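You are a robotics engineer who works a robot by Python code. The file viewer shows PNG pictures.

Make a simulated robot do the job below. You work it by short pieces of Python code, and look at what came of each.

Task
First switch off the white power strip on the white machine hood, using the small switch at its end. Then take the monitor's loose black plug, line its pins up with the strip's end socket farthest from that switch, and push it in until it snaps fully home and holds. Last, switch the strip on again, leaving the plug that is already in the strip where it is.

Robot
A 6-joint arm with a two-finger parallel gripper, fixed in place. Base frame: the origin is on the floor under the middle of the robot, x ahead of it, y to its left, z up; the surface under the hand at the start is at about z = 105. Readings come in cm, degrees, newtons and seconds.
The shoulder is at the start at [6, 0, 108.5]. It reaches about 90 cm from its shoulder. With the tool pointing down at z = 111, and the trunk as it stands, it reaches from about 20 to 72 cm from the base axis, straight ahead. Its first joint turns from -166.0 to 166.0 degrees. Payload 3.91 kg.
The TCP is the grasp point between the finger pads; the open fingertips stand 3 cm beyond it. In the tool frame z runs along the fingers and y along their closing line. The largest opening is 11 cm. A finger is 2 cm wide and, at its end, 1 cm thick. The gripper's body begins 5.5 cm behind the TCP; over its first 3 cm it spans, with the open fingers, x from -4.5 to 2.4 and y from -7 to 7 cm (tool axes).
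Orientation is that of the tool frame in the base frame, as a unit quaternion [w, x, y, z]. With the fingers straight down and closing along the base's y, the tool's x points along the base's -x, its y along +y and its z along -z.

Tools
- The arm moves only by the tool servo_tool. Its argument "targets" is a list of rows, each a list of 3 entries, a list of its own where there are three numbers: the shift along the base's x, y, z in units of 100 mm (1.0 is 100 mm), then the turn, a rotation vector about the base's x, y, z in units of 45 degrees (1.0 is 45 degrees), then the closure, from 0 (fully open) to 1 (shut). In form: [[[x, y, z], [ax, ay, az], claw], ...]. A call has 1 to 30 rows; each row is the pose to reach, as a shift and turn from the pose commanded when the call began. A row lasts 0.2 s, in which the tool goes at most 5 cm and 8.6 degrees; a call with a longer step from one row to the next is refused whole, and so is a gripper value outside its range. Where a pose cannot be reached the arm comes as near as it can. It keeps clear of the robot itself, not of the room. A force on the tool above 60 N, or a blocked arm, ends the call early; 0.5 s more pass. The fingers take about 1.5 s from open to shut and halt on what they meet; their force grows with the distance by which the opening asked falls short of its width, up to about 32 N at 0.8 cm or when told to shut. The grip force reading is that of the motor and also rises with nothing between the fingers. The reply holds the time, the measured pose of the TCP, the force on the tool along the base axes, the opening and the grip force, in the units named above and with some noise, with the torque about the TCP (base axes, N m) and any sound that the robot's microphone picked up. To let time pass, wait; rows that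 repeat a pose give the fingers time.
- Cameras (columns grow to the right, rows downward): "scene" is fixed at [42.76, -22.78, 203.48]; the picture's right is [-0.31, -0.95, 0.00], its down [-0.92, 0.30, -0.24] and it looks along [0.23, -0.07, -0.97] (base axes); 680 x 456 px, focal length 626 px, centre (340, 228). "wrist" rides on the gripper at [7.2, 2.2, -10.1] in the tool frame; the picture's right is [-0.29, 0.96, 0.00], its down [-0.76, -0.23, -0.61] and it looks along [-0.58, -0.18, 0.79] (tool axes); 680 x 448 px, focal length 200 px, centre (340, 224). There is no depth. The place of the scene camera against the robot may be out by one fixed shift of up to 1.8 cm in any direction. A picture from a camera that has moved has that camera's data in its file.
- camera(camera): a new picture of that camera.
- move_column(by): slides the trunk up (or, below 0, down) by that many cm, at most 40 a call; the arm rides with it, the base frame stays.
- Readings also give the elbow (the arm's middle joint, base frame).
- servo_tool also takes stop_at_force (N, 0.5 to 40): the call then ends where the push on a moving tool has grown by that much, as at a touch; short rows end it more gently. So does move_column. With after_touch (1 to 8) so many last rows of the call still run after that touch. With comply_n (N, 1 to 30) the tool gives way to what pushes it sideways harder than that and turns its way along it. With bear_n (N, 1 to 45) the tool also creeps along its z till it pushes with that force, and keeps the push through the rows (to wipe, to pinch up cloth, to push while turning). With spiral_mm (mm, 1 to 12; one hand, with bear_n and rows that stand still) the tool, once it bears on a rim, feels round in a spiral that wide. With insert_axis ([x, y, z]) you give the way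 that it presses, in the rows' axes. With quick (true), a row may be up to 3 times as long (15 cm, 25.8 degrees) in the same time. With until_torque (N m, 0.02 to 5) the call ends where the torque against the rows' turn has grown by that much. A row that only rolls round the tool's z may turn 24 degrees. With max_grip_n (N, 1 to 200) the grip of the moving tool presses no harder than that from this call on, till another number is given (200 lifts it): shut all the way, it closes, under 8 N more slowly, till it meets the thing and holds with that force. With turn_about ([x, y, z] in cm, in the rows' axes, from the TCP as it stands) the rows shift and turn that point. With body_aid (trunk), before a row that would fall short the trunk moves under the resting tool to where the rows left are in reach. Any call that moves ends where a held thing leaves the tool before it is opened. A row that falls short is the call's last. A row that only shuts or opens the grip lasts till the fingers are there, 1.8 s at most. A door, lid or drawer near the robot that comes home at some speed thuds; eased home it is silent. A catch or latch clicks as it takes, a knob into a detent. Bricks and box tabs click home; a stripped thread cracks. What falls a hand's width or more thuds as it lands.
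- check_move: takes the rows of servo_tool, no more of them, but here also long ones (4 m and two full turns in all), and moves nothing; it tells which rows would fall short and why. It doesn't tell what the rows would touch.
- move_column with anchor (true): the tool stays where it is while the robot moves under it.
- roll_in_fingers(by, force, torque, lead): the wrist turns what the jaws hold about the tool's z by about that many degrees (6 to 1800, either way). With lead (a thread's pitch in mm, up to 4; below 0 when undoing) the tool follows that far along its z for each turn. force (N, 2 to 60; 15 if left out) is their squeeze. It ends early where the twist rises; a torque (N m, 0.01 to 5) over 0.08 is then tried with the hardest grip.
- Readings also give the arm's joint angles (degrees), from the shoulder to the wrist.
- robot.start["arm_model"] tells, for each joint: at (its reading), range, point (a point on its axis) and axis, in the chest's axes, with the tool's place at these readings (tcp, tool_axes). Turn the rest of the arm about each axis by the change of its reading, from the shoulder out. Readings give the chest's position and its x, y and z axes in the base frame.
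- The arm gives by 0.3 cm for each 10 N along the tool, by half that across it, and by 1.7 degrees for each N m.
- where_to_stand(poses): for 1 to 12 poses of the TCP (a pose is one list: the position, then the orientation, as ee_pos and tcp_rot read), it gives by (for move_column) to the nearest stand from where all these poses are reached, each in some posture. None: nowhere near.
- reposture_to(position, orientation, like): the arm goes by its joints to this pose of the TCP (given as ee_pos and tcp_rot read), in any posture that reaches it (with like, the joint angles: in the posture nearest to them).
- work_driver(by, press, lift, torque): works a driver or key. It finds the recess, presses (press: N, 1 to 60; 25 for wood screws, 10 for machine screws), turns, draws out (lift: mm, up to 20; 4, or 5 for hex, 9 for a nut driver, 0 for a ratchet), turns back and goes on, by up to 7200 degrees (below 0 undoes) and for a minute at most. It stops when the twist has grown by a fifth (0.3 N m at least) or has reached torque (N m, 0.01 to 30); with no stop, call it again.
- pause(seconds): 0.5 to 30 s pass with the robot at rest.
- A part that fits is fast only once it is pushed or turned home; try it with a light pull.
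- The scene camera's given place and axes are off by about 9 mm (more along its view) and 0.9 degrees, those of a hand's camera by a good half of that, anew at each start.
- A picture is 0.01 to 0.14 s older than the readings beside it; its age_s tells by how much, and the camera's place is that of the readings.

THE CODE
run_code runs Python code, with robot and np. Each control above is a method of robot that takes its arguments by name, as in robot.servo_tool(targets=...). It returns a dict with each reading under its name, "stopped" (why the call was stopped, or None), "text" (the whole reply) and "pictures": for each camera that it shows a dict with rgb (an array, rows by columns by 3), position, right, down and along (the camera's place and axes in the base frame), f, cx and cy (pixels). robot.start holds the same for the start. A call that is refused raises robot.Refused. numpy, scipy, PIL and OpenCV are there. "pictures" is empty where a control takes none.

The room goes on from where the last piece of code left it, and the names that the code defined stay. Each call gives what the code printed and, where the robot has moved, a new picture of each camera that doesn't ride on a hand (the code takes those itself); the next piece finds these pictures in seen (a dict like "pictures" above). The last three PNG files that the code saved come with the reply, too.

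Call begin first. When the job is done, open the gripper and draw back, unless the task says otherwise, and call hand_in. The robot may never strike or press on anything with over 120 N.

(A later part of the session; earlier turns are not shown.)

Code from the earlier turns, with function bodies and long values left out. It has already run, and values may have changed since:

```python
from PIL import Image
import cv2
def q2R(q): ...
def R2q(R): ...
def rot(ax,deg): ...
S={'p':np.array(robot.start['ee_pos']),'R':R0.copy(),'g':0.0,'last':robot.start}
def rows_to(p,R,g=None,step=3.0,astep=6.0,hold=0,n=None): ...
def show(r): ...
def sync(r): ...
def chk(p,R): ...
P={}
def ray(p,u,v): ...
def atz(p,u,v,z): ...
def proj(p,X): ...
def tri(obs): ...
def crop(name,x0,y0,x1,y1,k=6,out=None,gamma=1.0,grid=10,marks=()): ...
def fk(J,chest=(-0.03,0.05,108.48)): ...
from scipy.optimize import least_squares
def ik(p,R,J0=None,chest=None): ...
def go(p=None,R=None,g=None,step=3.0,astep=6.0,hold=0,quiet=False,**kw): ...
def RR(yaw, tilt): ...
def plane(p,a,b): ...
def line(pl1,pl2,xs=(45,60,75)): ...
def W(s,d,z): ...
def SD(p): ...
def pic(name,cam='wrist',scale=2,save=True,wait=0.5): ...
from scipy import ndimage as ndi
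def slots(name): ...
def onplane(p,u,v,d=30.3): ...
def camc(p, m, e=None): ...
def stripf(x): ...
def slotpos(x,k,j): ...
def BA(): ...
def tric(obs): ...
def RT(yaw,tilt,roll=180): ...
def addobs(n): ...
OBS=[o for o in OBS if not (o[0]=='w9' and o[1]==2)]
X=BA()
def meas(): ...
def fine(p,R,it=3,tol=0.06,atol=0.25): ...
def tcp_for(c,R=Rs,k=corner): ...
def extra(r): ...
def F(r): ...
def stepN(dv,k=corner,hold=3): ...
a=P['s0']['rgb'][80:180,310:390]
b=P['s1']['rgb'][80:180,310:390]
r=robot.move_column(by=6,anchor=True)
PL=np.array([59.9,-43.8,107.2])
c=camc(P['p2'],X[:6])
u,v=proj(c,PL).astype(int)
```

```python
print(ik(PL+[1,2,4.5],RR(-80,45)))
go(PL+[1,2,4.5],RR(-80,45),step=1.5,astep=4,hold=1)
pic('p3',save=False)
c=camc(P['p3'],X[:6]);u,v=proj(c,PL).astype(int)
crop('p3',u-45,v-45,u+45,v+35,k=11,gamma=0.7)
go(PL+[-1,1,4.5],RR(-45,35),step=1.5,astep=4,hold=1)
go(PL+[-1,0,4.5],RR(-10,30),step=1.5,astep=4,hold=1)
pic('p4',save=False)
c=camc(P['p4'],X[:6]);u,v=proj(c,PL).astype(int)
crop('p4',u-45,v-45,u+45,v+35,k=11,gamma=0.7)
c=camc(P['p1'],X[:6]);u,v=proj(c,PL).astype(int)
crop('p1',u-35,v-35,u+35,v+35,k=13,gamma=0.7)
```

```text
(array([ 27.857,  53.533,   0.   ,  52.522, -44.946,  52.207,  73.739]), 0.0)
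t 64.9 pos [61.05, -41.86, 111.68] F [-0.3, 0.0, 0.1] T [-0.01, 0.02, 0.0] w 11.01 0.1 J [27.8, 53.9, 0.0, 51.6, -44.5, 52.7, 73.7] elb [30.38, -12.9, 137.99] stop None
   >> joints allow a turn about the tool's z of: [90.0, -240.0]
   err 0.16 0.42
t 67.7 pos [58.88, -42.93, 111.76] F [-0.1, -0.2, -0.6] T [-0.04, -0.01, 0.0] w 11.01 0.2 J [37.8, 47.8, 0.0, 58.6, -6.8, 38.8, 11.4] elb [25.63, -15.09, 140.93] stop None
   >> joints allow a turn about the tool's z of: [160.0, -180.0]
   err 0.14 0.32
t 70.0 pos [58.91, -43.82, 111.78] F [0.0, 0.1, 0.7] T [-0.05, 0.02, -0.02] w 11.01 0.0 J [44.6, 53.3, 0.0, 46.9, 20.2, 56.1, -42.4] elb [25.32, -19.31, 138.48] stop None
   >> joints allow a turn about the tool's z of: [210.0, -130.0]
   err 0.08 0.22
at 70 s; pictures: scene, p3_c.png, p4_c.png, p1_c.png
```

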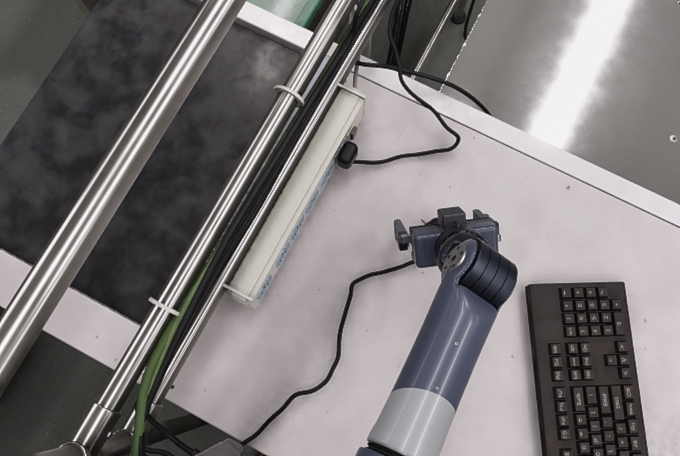

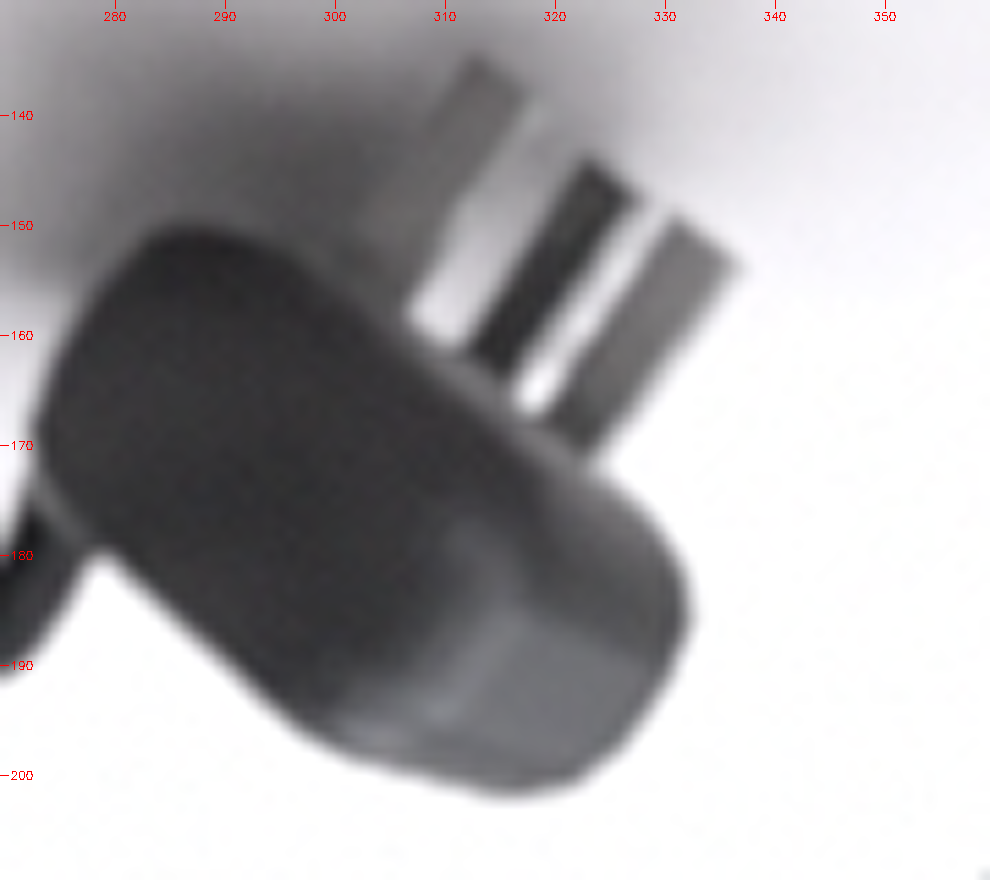

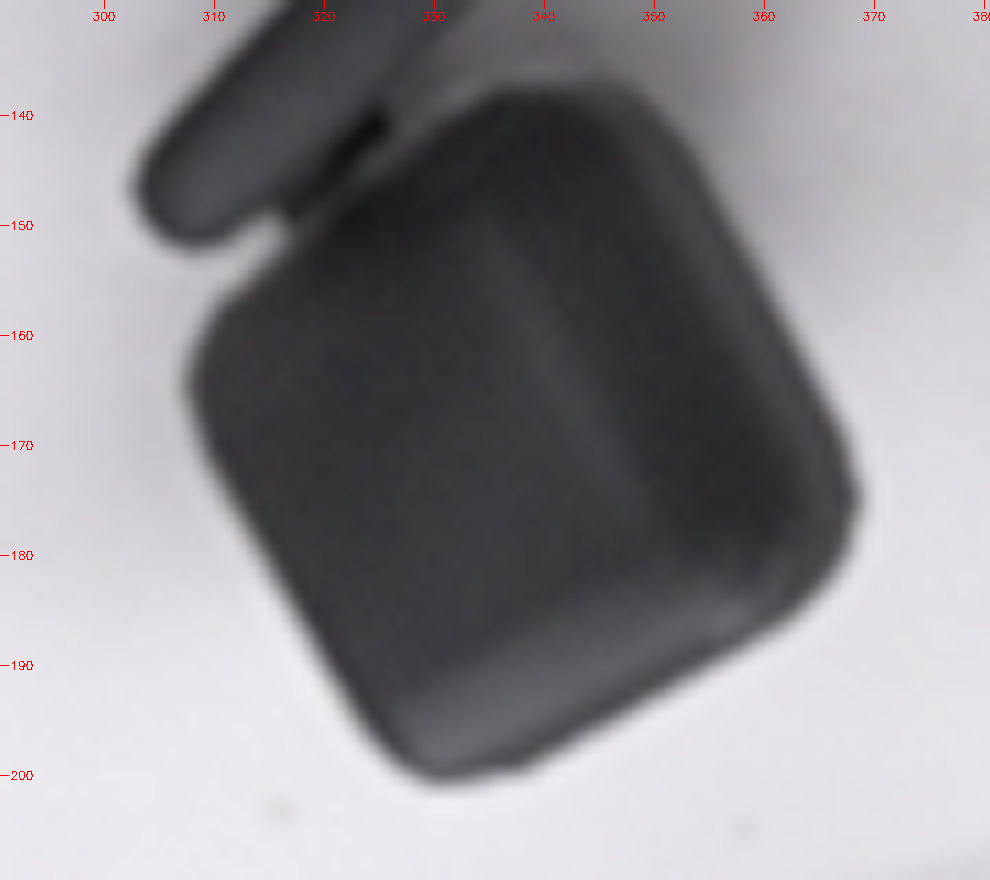

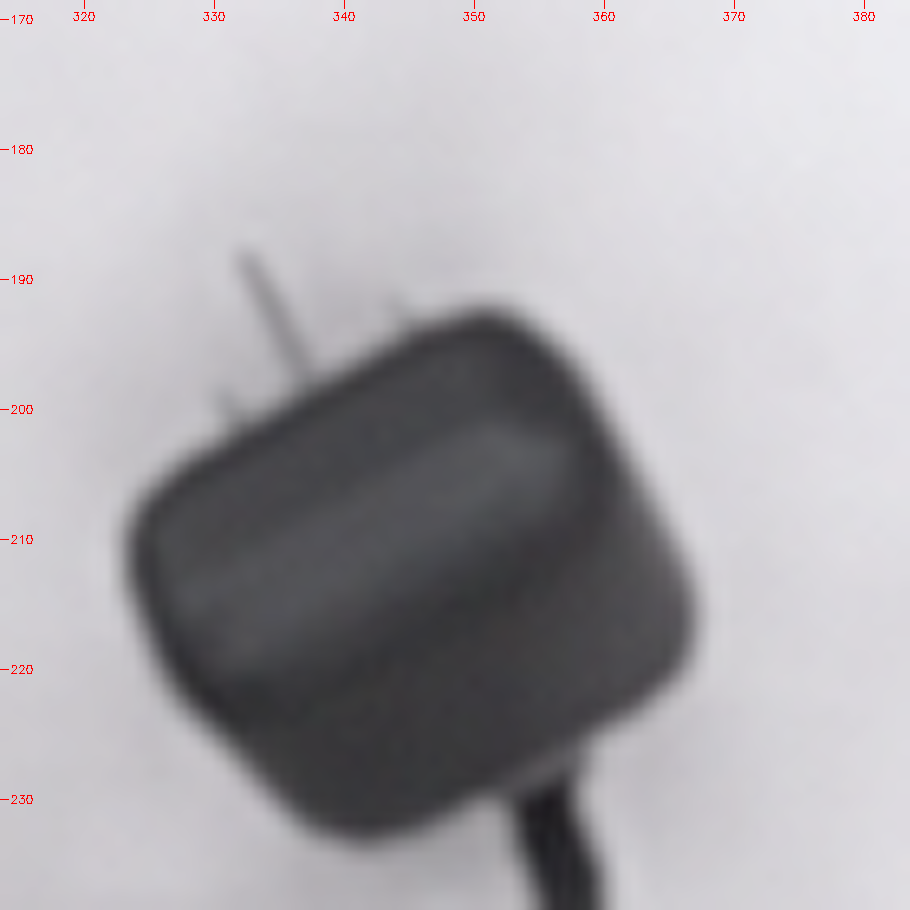

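```python
OBS=[o for o in OBS if np.linalg.norm(proj(camc(P[o[0]],X[:6]),slotpos(X,o[1],o[2]))-o[3:5])<1.3]
X=BA()
# plug frame: columns a (pins), l (left), h (up); origin at body centre
def plugR(yaw,pitch,roll): return rot([0,0,1],yaw)@rot([0,1,0],pitch)@rot([1,0,0],roll)
SG=np.array([[i,j,k] for i in(-1,1) for j in(-1,1) for k in(-1,1)],float)
from scipy.spatial import ConvexHull
sph=np.array([[np.cos(a)*np.cos(b),np.sin(a)*np.cos(b),np.sin(b)] for a in np.linspace(0,2*np.pi,48,endpoint=False) for b in np.linspace(-1.5,1.5,23)])
def projn(c,Xs):
    d=Xs-c['position'];z=d@c['along']
    return np.stack([c['cx']+c['f']*(d@c['right'])/z,c['cy']+c['f']*(d@c['down'])/z],1)
def outline(c,o,Rp,G,n=90):
    pts=((SG*(G[:3]-G[3]))[:,None,:]+G[3]*sph[None]).reshape(-1,3)@Rp.T+o
    uv=projn(c,pts);h=uv[ConvexHull(uv).vertices];h=np.vstack([h,h[:1]])
    L=np.r_[0,np.cumsum(np.linalg.norm(np.diff(h,axis=0),axis=1))];t=np.linspace(0,L[-1],n,endpoint=False)
    q=np.stack([np.interp(t,L,h[:,0]),np.interp(t,L,h[:,1])],1)
    tg=np.roll(q,-1,0)-np.roll(q,1,0);nr=np.stack([tg[:,1],-tg[:,0]],1);nr/=np.linalg.norm(nr,axis=1)[:,None]
    if ((q-q.mean(0))*nr).sum()<0: nr=-nr
    return q,nr
def edges(name,q,nr,w=4,thr=12):
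    g=P[name]['rgb'].astype(float).mean(2);ts=np.arange(-w,w+.01,0.25);out=[]
    for a,n in zip(q,nr):
        xy=a[None]+ts[:,None]*n[None]-0.5
        pr=ndi.map_coordinates(g,[xy[:,1],xy[:,0]],order=3,prefilter=True) if False else ndi.map_coordinates(g,[xy[:,1],xy[:,0]],order=1)
        gr=np.gradient(ndi.gaussian_filter1d(pr,2),0.25);i=gr.argmax()
        if gr[i]>thr and 1<i<len(ts)-2 and pr[max(i-8,0)]<110: out.append(a+ts[i]*n)
    return np.array(out)
def raydist(c,uv,o,Rp,G):
    d=c['along'][None]+((uv[:,0]-c['cx'])/c['f'])[:,None]*c['right']+((uv[:,1]-c['cy'])/c['f'])[:,None]*c['down']
    d/=np.linalg.norm(d,axis=1)[:,None];d=d@Rp;s=(c['position']-o)@Rp;hb=G[:3]-G[3]
    lo=-(d@s)-4;hi=lo+8
    def f(t):
        q=np.abs(s+t[:,None]*d)-hb; return np.linalg.norm(np.maximum(q,0),axis=1)+np.minimum(q.max(1),0)
    for i in range(40):
        m1=lo+(hi-lo)*.382;m2=lo+(hi-lo)*.618;b=f(m1)<f(m2);hi=np.where(b,m2,hi);lo=np.where(b,lo,m1)
    return (f(lo)-G[3])*c['f']/np.linalg.norm(s)
# G: hD,hW,hH,r, tip a (top), tip a (low), h top, h low, half blade
def pinpt(G,k,e): # k: 0 top,1 left,2 right ; e: +1 upper corner, -1 lower
    return np.array([G[4] if k==0 else G[5],[0,.798,-.798][k],(G[6] if k==0 else G[7])+e*G[8]])
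PINS=[('p2',0,-1,355.2,155),('p2',0,1,360,160),('p2',1,-1,345,137.5),('p2',1,1,350.3,143),('p2',2,1,345,152.3),
('p3',1,-1,312.7,134),('p3',1,1,318,138.5),('p3',2,-1,322.5,143.3),('p3',2,1,328,148),('p3',0,-1,330.5,148.7),('p3',0,1,337.3,153.7),
('p1',0,1,332.2,187.5),('p1',1,1,330.2,198.5),('p1',2,1,343.5,191.3)]
names=['p1','p2','p3','p4']
y=np.r_[PL,35,35,0, 1.05,1.7,1.7,.6,3,2.8,.8,-.5,.25,np.zeros(12)]
def cams(y): return {n:camc(P[n],X[:6],np.r_[y[15+3*i:18+3*i],0,0,0]) for i,n in enumerate(names)}
E={}
for it,w in enumerate([8,5,3,2]):
    C=cams(y)
    for n in names: E[n]=edges(n,*outline(C[n],y[:3],plugR(*y[3:6]),y[6:15]),w=w)
    def f(y):
        C=cams(y);Rp=plugR(*y[3:6]);G=y[6:15]
        r=[raydist(C[n],E[n],y[:3],Rp,G)/0.5 for n in names]
        r+=[(proj(C[n],y[:3]+Rp@pinpt(G,k,e))-[u+.5,v+.5])/0.3 for n,k,e,u,v in PINS]
        return np.concatenate(r+[y[15:]/0.04])
    s=least_squares(f,y,loss='cauchy');y=s.x;print(y[:15],np.median(np.abs(s.fun)))
print(y[15:].reshape(-1,3))
PG=y[6:15].copy();PO=y[:3].copy();PR=plugR(*y[3:6])
def overlay(name,c,o,Rp,G,k=6,half=45,extra_pts=()):
    u,v=proj(c,o).astype(int);x0,y0=u-half,v-half
    im=cv2.resize((255*(P[name]['rgb'][y0:v+half,x0:u+half]/255)**.7).astype(np.uint8),None,fx=k,fy=k,interpolation=cv2.INTER_CUBIC)
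    for a in outline(c,o,Rp,G)[0]: cv2.circle(im,(int((a[0]-x0)*k),int((a[1]-y0)*k)),1,(0,255,0),-1)
    for kk in range(3):
        for e in(-1,1):
            a=proj(c,o+Rp@pinpt(G,kk,e));cv2.circle(im,(int((a[0]-x0)*k),int((a[1]-y0)*k)),2,(255,0,0),-1)
    for q in extra_pts:
        a=proj(c,q);cv2.circle(im,(int((a[0]-x0)*k),int((a[1]-y0)*k)),2,(255,255,0),-1)
    return im
C=cams(y);ims=[overlay(n,C[n],PO,PR,PG) for n in names]
Image.fromarray(np.vstack([np.hstack(ims[:2]),np.hstack(ims[2:])])).save('fit.png')
print('lowest',[(PO+PR@pinpt(PG,k,-1))[2] for k in (1,2)],min((PO+PR@(s_*(PG[:3]-PG[3])))[2] for s_ in SG)-PG[3])
```

```text
mount [ 0.212 -0.046  0.169 -0.161  0.217 -0.254] [0.042 0.03  0.153 0.067 0.097 0.104]
strip [ 52.568  29.495 110.327  -0.059   1.152  -0.188] [0.037 0.135 0.164 0.455 0.08  0.14 ]
geom [ 5.542 10.145 14.718 19.313  0.797  1.294]
rms 0.17216773844841157
{'p1': array([ 0.016, -0.003,  0.005, -0.011, -0.039, -0.003]), 'w3': array([ 0.002,  0.007,  0.019,  0.038, -0.005,  0.001]), 'w4': array([ 0.003,  0.004, -0.014, -0.005,  0.011,  0.006]), 'w6': array([-0.007, -0.004,  0.003,  0.001,  0.   , -0.002]), 'w7': array([ 0.022, -0.003, -0.034, -0.017,  0.012, -0.017]), 'w8': array([-0.005, -0.034, -0.001, -0.032,  0.02 , -0.018]), 'w9': array([-0.045,  0.029,  0.013,  0.021,  0.01 ,  0.046])}
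[ 59.097 -43.345 107.437  22.798  36.126   4.762   1.133   1.81    1.816
   0.848   2.807   2.793   0.794  -0.539   0.28 ] 0.37101282353273257
[ 59.125 -43.321 107.46   22.104  36.365   4.534   1.125   1.823   1.823
   0.851   2.798   2.796   0.804  -0.518   0.286] 0.304454573964883
[ 59.13  -43.322 107.459  22.196  36.252   4.595   1.125   1.825   1.824
   0.852   2.795   2.792   0.799  -0.522   0.287] 0.38282156919881427
[ 59.116 -43.323 107.458  22.25   36.056   4.542   1.13    1.82    1.824
   0.855   2.796   2.789   0.791  -0.531   0.286] 0.3079124769873751
[[ 0.147 -0.005 -0.011]
 [-0.041  0.006  0.095]
 [ 0.031 -0.043  0.02 ]
 [-0.01   0.058 -0.046]]
lowest [np.float64(105.2101082425445), np.float64(105.1079386156577)] 105.59834992270842
at 70 s; pictures: fit.png
```

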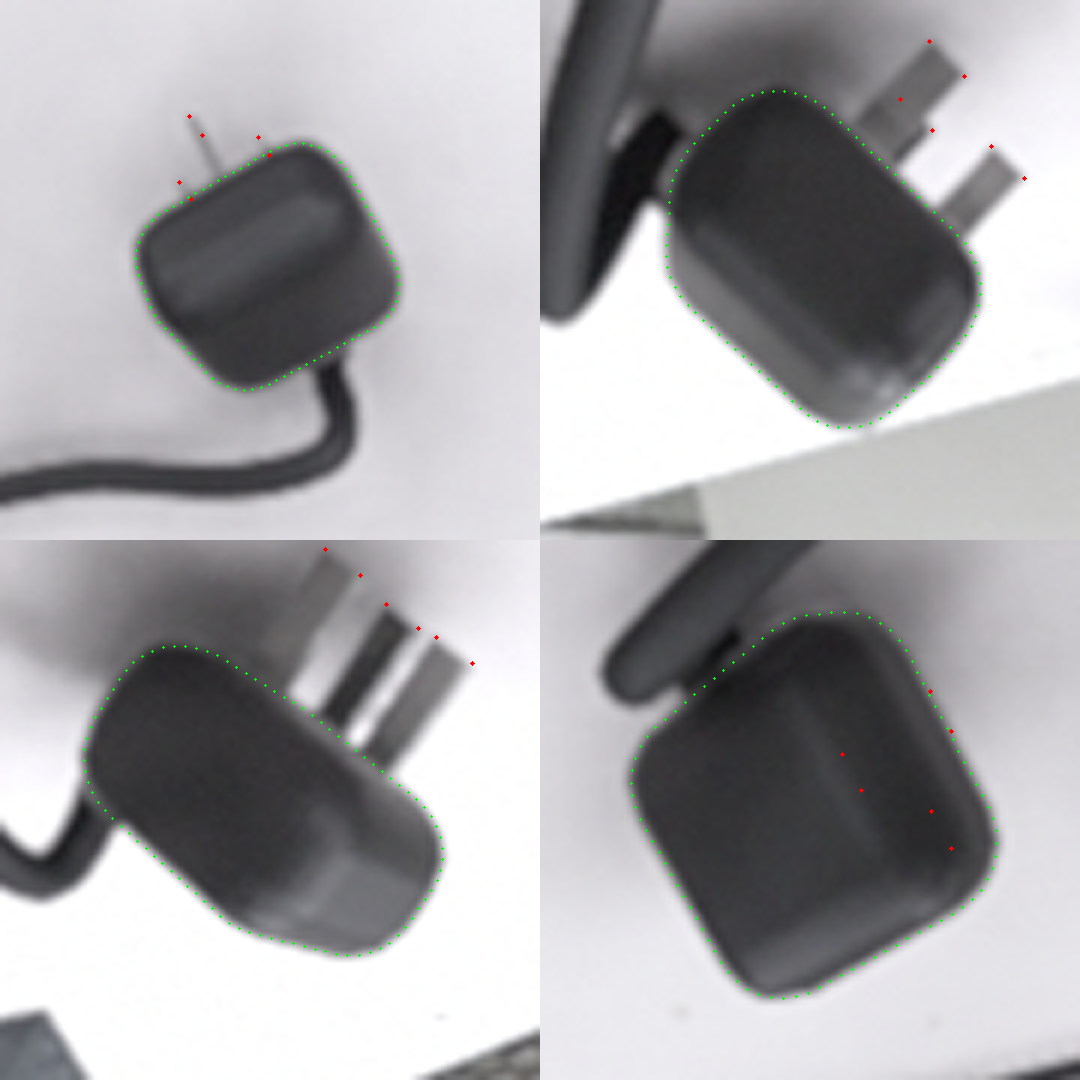

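```python
phi=np.radians(41)
T_PT=np.array([[np.sin(phi),0,np.cos(phi)],[0,-1,0],[np.cos(phi),0,-np.sin(phi)]]) # tool axes (columns) in plug frame
Rg=PR@T_PT; cg=np.array([0.3,0,2.22]); pg=PO-Rg@cg
print(Rg,pg,ik(pg,Rg,J0=[45,60,0,30,15,80,110]))
lean=rot([1,1,0],-7)
print(ik(pg+[0,0,5],lean@Rg,J0=[45,60,0,30,15,80,110]))
print(ik(pg+[0,0,2],rot([1,1,0],-3)@Rg,J0=[45,60,0,30,15,80,110]))
go(PL+[-4,3,9],RR(-10,25),quiet=True)
go(R=RT(0,25,90),astep=8,quiet=True)
go(R=RT(5,25,180),astep=8,g=0.3)
go(pg+[0,0,5],lean@Rg,step=1.5,astep=3,hold=1)
go(pg+[0,0,2],rot([1,1,0],-3)@Rg,step=1,astep=2,hold=2)
pic('p5')
c=camc(P['p5'],X[:6])
Image.fromarray(overlay('p5',c,PO,PR,PG,k=8,half=60)).save('fit.png')
```

```text
[[ 0.923  0.334  0.189]
 [ 0.313 -0.94   0.133]
 [ 0.222 -0.064 -0.973]] [ 58.42  -43.713 109.551] (array([ 43.88 ,  70.266,   0.   ,  14.553,  13.134,  92.531, 117.844]), 0.0)
(array([ 43.838,  62.276,   0.   ,  22.072,  13.008,  86.165, 116.396]), 0.0)
(array([ 43.862,  66.573,   0.   ,  18.553,  13.062,  89.308, 117.107]), 0.0)
t 76.7 pos [55.76, -40.88, 116.16] F [-0.5, 0.5, -0.3] T [0.01, 0.01, 0.02] w 7.7 0.1 J [45.2, 48.5, 0.0, 46.5, 20.2, 69.6, 125.5] elb [23.76, -17.8, 140.63] stop None
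   >> joints allow a turn about the tool's z of: [40.0, -290.0]
   err 0.17 0.31
t 78.6 pos [58.44, -43.81, 114.28] F [0.2, -0.4, 0.3] T [0.01, 0.01, -0.01] w 7.7 0.0 J [43.8, 62.5, 0.0, 21.7, 12.9, 86.1, 116.9] elb [28.29, -21.23, 133.72] stop None
   >> joints allow a turn about the tool's z of: [50.0, -280.0]
   err 0.29 0.34
t 79.8 pos [58.19, -43.9, 111.56] F [-0.6, -0.4, 0.4] T [-0.01, 0.03, 0.01] w 7.7 0.1 J [43.9, 66.3, 0.0, 19.2, 13.2, 88.8, 117.4] elb [29.06, -22.34, 131.46] stop None
   >> mean force: [-0.44, 0.37, 0.02]
   >> joints allow a turn about the tool's z of: [50.0, -290.0]
   err 0.3 0.53
at 80 s; pictures: scene, p5.png, fit.png
```

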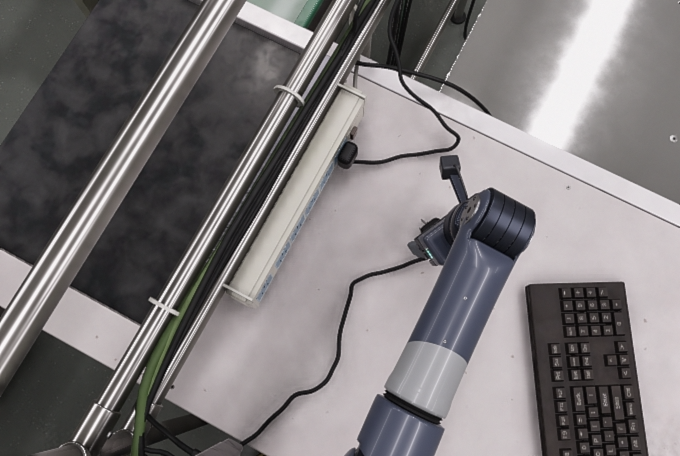

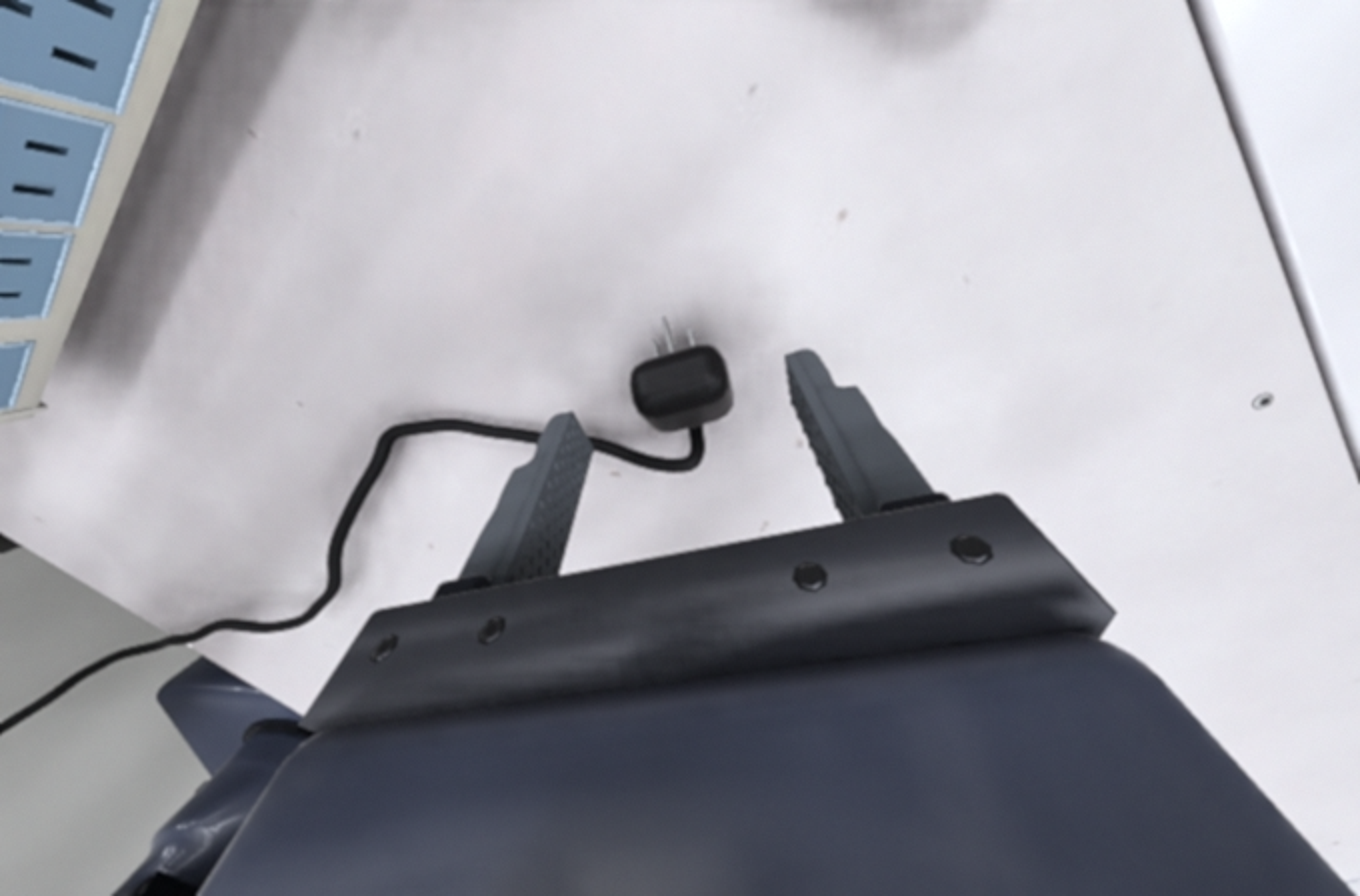

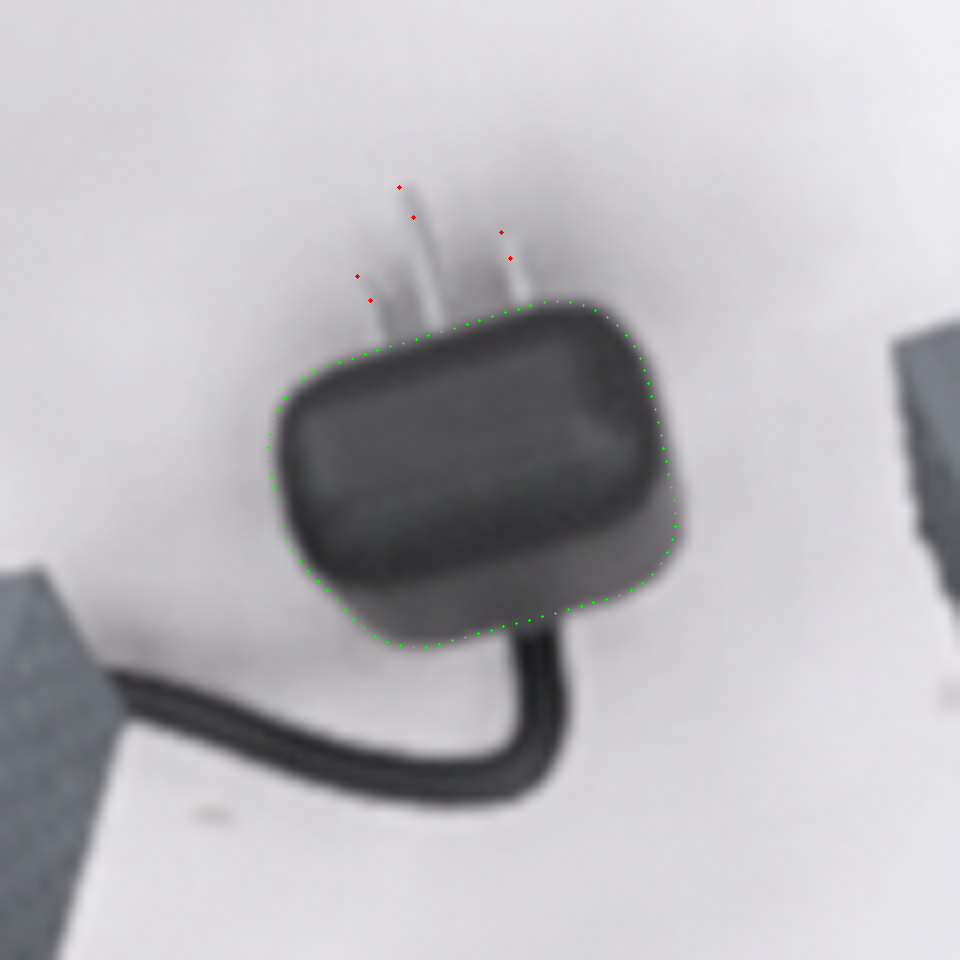

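```python
go(g=0.5,quiet=True)
go(pg,Rg,step=0.5,astep=1,hold=2,stop_at_force=5)
fine(pg,Rg)
pic('p6',save=False)
r=go(g=0.62,quiet=True);show(r)
r=go(g=1.0,hold=3);
pic('p7')
ims=[overlay(n,camc(P[n],X[:6]),PO,PR,PG,k=7,half=48) for n in ('p6','p7')]
Image.fromarray(np.hstack(ims)).save('fit.png')
```

```text
t 82.5 pos [58.45, -43.81, 109.54] F [0.4, 0.0, -1.3] T [0.0, 0.0, 0.02] w 5.5 0.0 J [43.8, 70.7, 0.0, 13.5, 13.3, 92.9, 118.4] elb [30.5, -22.99, 129.1] stop None
   >> mean force: [-0.06, 0.17, -0.31]
   >> joints allow a turn about the tool's z of: [50.0, -290.0]
   err 0.1 0.41
fine err [-0.16   0.047  0.101] [ 0.291 -0.045 -0.062] cmd off [-0.222  0.042  0.025]
t 85.7 pos [58.4, -43.86, 109.54] F [0.3, 0.4, -0.1] T [0.0, 0.03, -0.01] w 4.2 0.0 J [43.7, 70.7, 0.0, 13.5, 12.8, 93.0, 118.0] elb [30.01, -23.09, 129.03] stop None
   >> mean force: [0.0, 0.05, 0.07]
   >> joints allow a turn about the tool's z of: [50.0, -290.0]
t 86.9 pos [58.35, -43.81, 109.52] F [-0.4, 0.8, 0.6] T [0.01, -0.01, 0.01] w 3.71 32.1 J [43.8, 70.4, 0.0, 14.2, 12.9, 92.6, 117.8] elb [30.1, -23.07, 129.31] stop None
   >> mean force: [-0.04, -0.16, 0.36]
   >> joints allow a turn about the tool's z of: [50.0, -290.0]
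   err 0.15 0.33
at 87 s; pictures: scene, p7.png, fit.png
```

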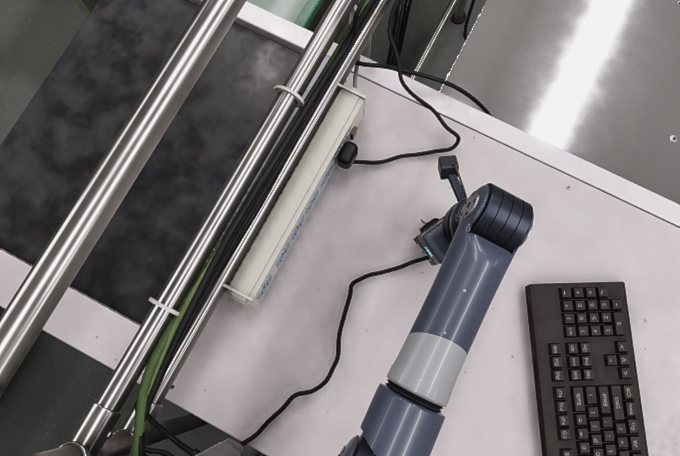

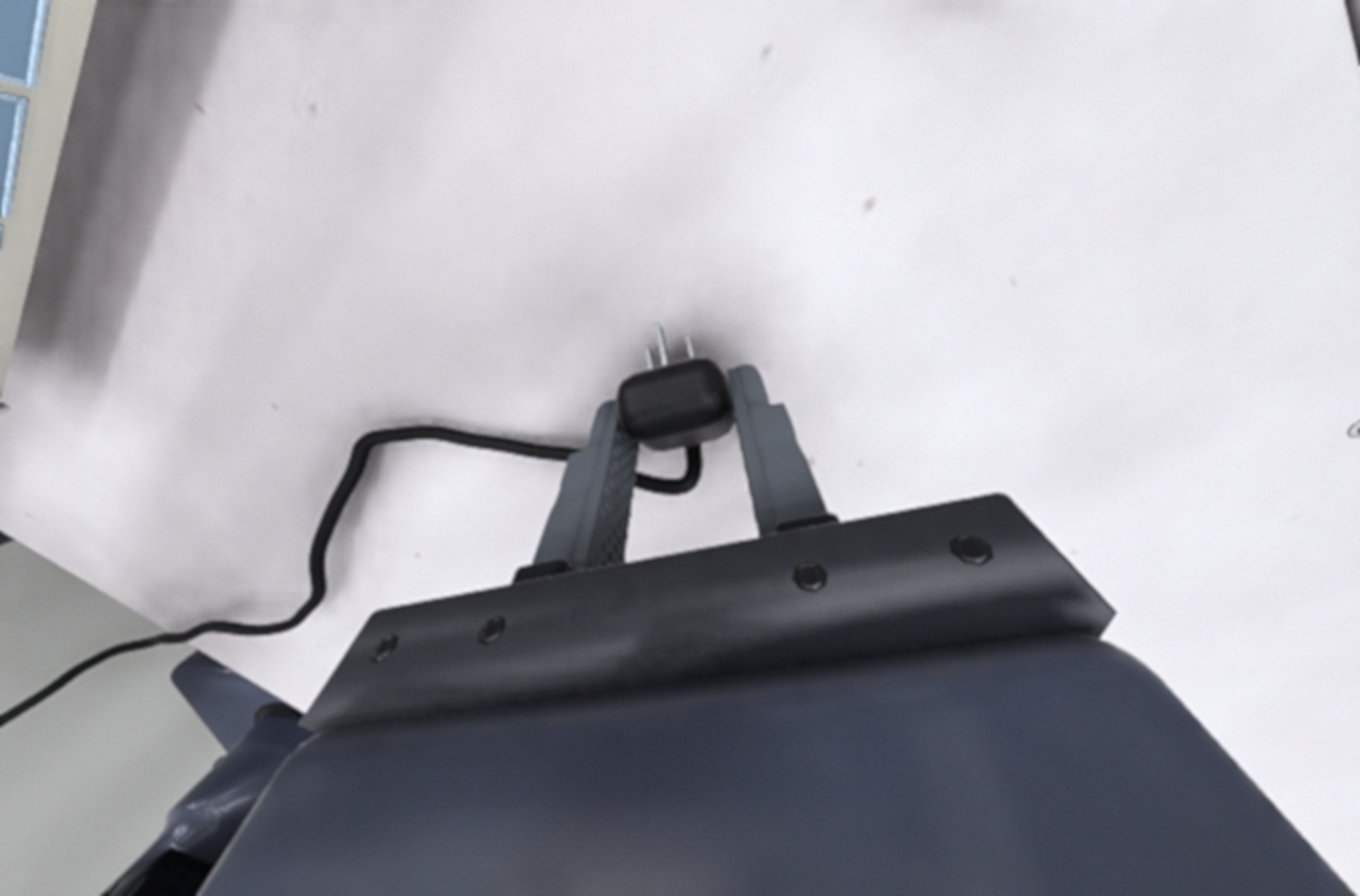

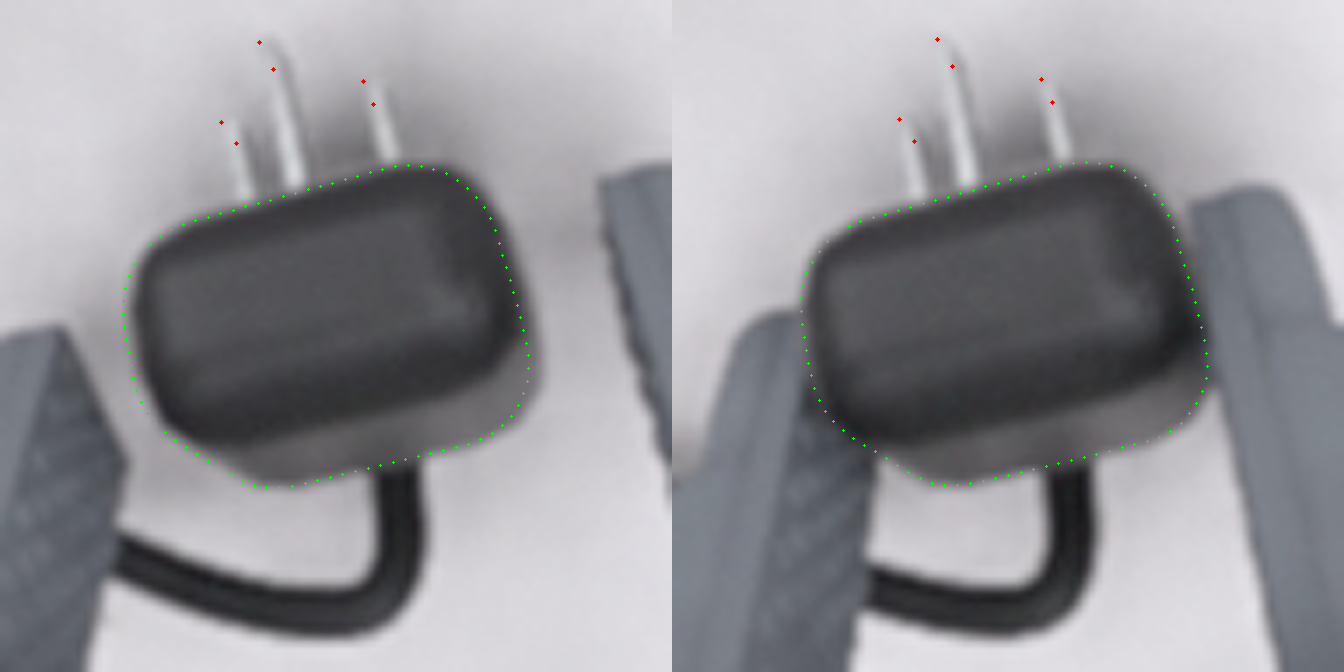

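```python
Rt=q2R(P['p7']['q']); H_R=Rt.T@PR; H_t=Rt.T@(PO-np.array(P['p7']['tcp'])); H_t[1]+=0.05
print(H_t,H_R)
def tool_for(gap,ds=0,dz=0,x=None):
    o,B=stripf(X if x is None else x)
    Rp=np.array([B[:,1],-B[:,0],B[:,2]]).T
    c=o+B@np.array([ds,-(PG[4]+gap),-PG[7]+dz-0.012])
    R=Rp@H_R.T
    return c-R@H_t,R
p_,R_=tool_for(2.0);print(SD(p_),ik(p_,R_))
go(S['p']+[-0.5,0.6,1.8],rot([1,1,0],-3)@S['R'],step=0.6,astep=1.5,quiet=True)
go(W(68,12,114),RT(28,28),step=1.2,astep=3)
go(W(56,17,113.5),R_,step=1.2,astep=3)
pic('i0')
go(p_,R_,step=0.8,hold=2,stop_at_force=5)
fine(p_,R_)
pic('i1')
```

```text
[ 0.404 -0.033  2.215] [[ 0.657  0.002  0.754]
 [-0.003 -1.     0.006]
 [ 0.754 -0.006 -0.657]]
[ 52.599  22.765 112.002] (array([41.574, 38.844,  0.   , 80.524, 53.686, 69.018, 69.808]), 0.0)
t 90.4 pos [56.59, -39.8, 114.11] F [0.4, -0.8, -0.4] T [-0.03, 0.01, -0.01] w 3.71 32.3 J [46.4, 54.1, 0.0, 40.9, 27.6, 78.3, 101.7] elb [24.89, -20.37, 138.14] stop None
   >> joints allow a turn about the tool's z of: [70.0, -270.0]
   err 0.23 0.33
t 92.9 pos [51.76, -27.65, 113.62] F [0.2, -0.6, -0.5] T [-0.07, 0.01, -0.08] w 3.71 31.4 J [48.0, 42.3, 0.0, 71.1, 50.5, 77.1, 71.3] elb [20.88, -16.67, 143.29] stop None
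   >> joints allow a turn about the tool's z of: [100.0, -240.0]
   err 0.2 0.34
t 97.2 pos [53.07, -21.06, 111.98] F [0.2, 0.0, -0.7] T [-0.05, -0.01, 0.0] w 3.71 31.6 J [41.6, 38.8, 0.0, 80.3, 53.6, 69.2, 70.4] elb [21.14, -13.56, 144.39] stop None
   >> mean force: [0.88, -0.04, -0.16]
   >> joints allow a turn about the tool's z of: [100.0, -240.0]
   err 0.22 0.35
fine err [ 0.053 -0.181  0.112] [-0.051 -0.097  0.198] cmd off [-0.011 -0.094  0.062]
at 100 s; pictures: scene, i0.png, i1.png
```

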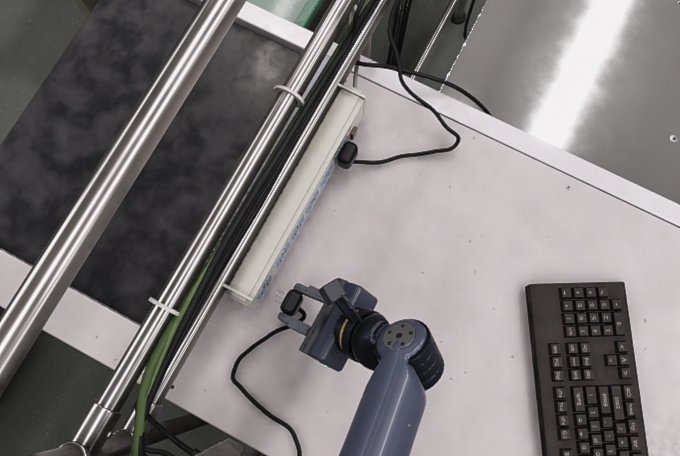

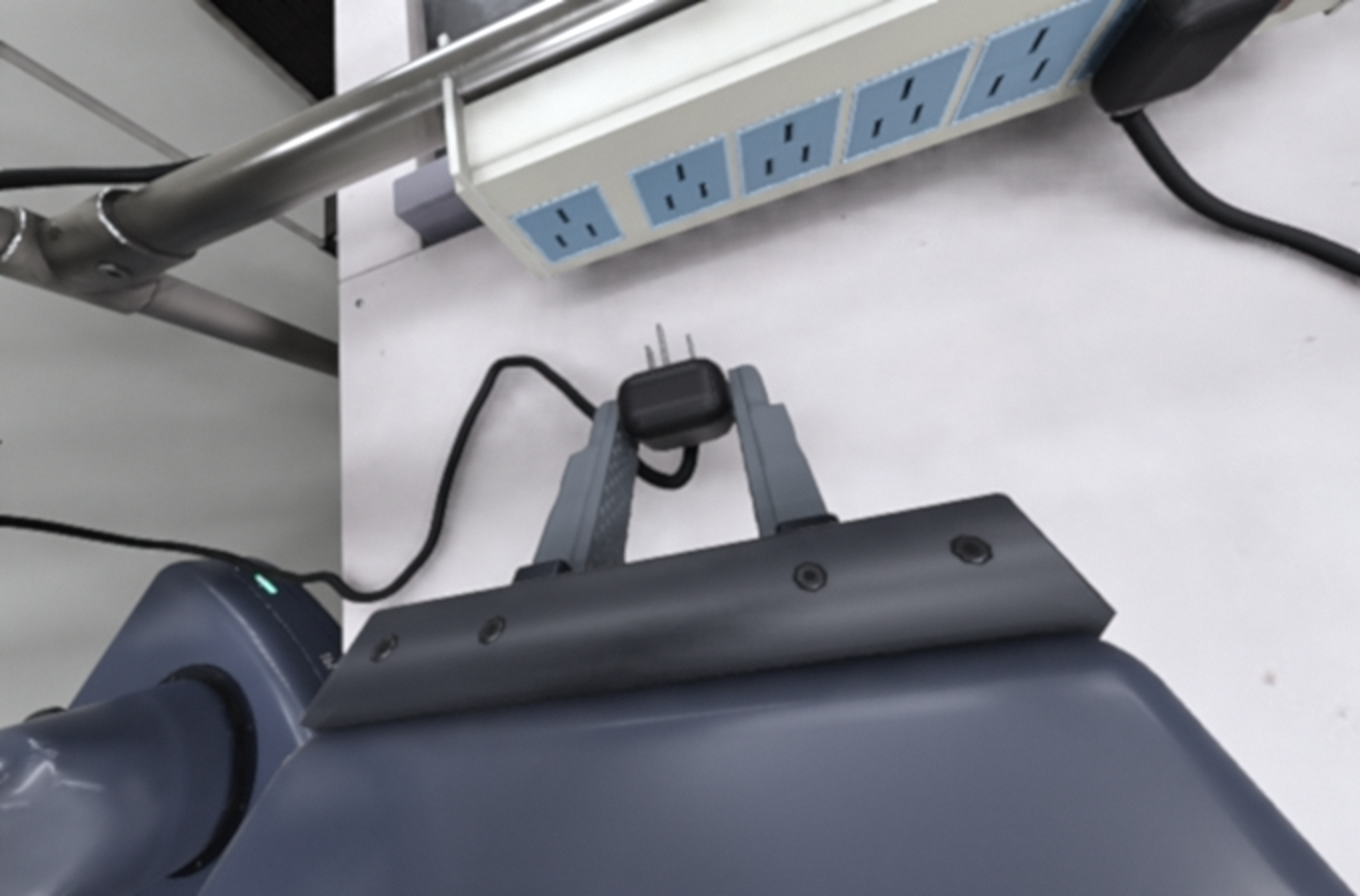

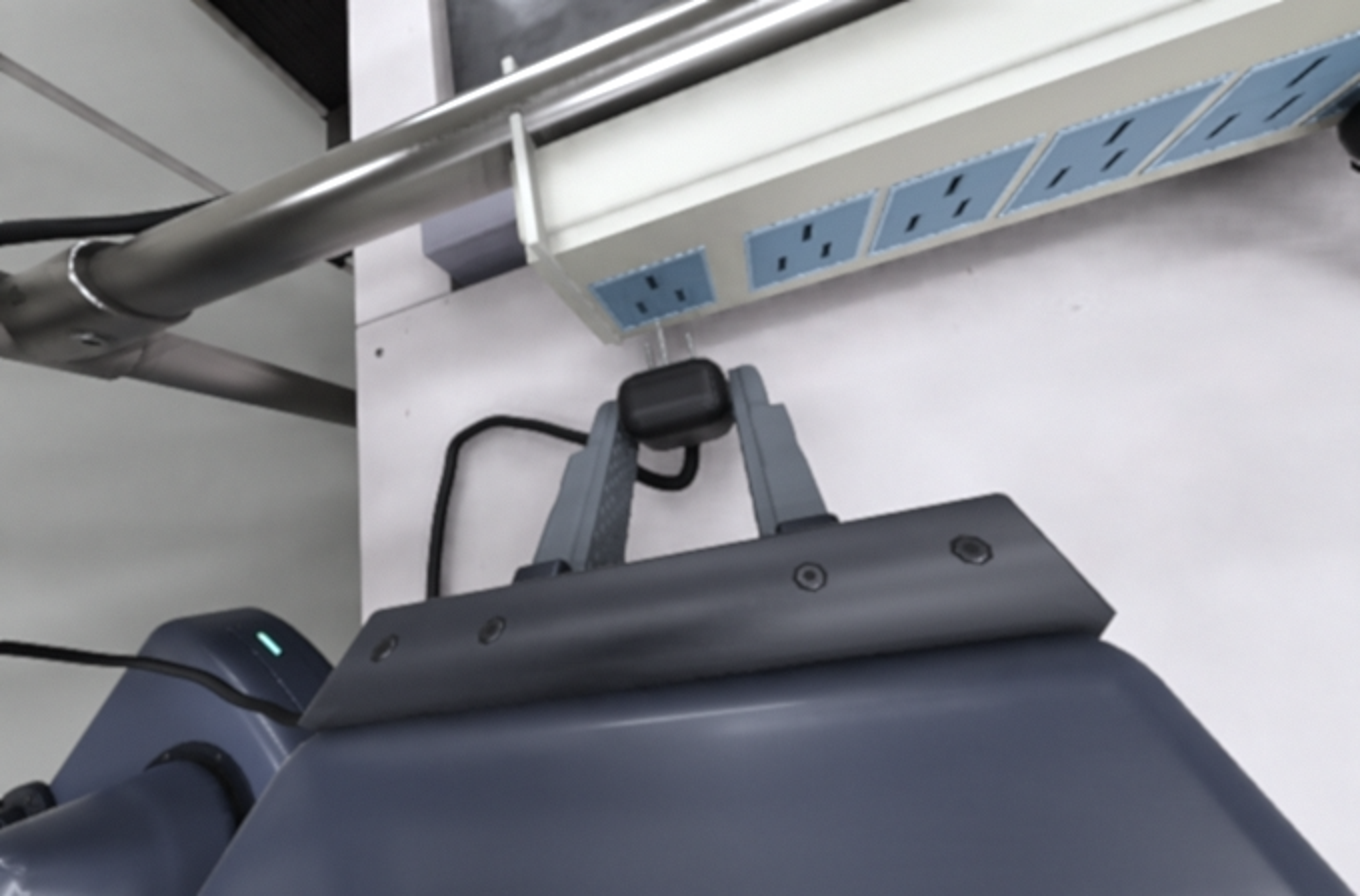

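```python
def slots2(name,c,x):
    g=P[name]['rgb'].astype(float).mean(2);out=[];yy,xx=np.indices(g.shape);o,B=stripf(x)
    for k in range(5):
        for j in range(3):
            q=slotpos(x,k,j);uv=proj(c,q)
            if not(8<uv[0]<672 and 8<uv[1]<440): continue
            poly=np.array([proj(c,q+B@np.array([a*.33,0,b*.55])) for a,b in((-1,-1),(1,-1),(1,1),(-1,1))])
            off=np.zeros(2)
            for it in range(3):
                m=np.zeros(g.shape,np.uint8);cv2.fillPoly(m,[np.round((poly+off-.5)*16).astype(np.int32)],1,shift=4);m=m>0
                ring=ndi.binary_dilation(m,iterations=1)&~m;bg=np.median(g[ring])
                w=np.clip((0.88*bg-g)/(0.4*bg),0,1)*m
                if w.sum()<2: break
                e=np.array([(w*xx).sum(),(w*yy).sum()])/w.sum()+.5;off=e-uv
            else:
                rgb=P[name]['rgb'][ring].astype(float)
                if np.mean(rgb[:,2]-rgb[:,0]>15)>0.9 and np.linalg.norm(off)<4: out.append((name,k,j,e[0],e[1]))
    return out
def pnp(name,obs):
    def f(e):
        c=camc(P[name],X[:6],e)
        return np.r_[np.ravel([proj(c,slotpos(X,k,j))-[u,v] for _,k,j,u,v in obs])/0.2,e[:3]/0.15,e[3:]/0.3]
    s=least_squares(f,np.zeros(6),loss='soft_l1');return s.x,np.sqrt((s.fun[:-6]**2).mean())*.2
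for n in('i0','i1'):
    ob=slots2(n,camc(P[n],X[:6]),X);print(n,len(ob),pnp(n,ob));OBS+=ob
Xold=X.copy();X=BA()
def held(name,m=None):
    Rt=q2R(P[name]['q']);return np.array(P[name]['tcp'])+Rt@H_t,Rt@H_R
ims=[overlay(n,camc(P[n],X[:6]),*held(n),PG,k=7,half=48) for n in ('i0','i1')]
Image.fromarray(np.hstack(ims)).save('fit.png')
crop('i0',310,150,360,195,k=20,grid=5)
```

```text
i0 15 (array([ 0.036,  0.054,  0.013,  0.135, -0.014,  0.101]), np.float64(0.06490258805526687))
i1 15 (array([ 0.055, -0.023,  0.029,  0.212,  0.185,  0.106]), np.float64(0.1000716325122789))
mount [ 0.232 -0.031  0.336 -0.082  0.252 -0.284] [0.032 0.022 0.107 0.054 0.09  0.07 ]
strip [ 52.577  29.631 110.151   0.041   1.069  -0.197] [0.021 0.109 0.104 0.287 0.065 0.087]
geom [ 5.553 10.169 14.763 19.372  0.8    1.302]
rms 0.15063810046180218
{'i0': array([ 0.001,  0.026,  0.006,  0.011, -0.023,  0.027]), 'i1': array([ 0.01 , -0.007, -0.018,  0.054,  0.097, -0.017]), 'p1': array([ 0.026, -0.008,  0.005, -0.027, -0.072, -0.014]), 'w3': array([ 0.003,  0.005,  0.017,  0.033, -0.004, -0.002]), 'w4': array([ 0.007,  0.009, -0.015, -0.004,  0.01 ,  0.014]), 'w6': array([-0.027, -0.01 ,  0.028,  0.002, -0.021,  0.018]), 'w7': array([ 0.011, -0.005, -0.028, -0.025,  0.005, -0.009]), 'w8': array([-0.006, -0.03 ,  0.002, -0.024,  0.021, -0.016]), 'w9': array([-0.04 ,  0.02 ,  0.001,  0.002,  0.008,  0.036])}
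at 100 s; pictures: fit.png, i0_c.png
```

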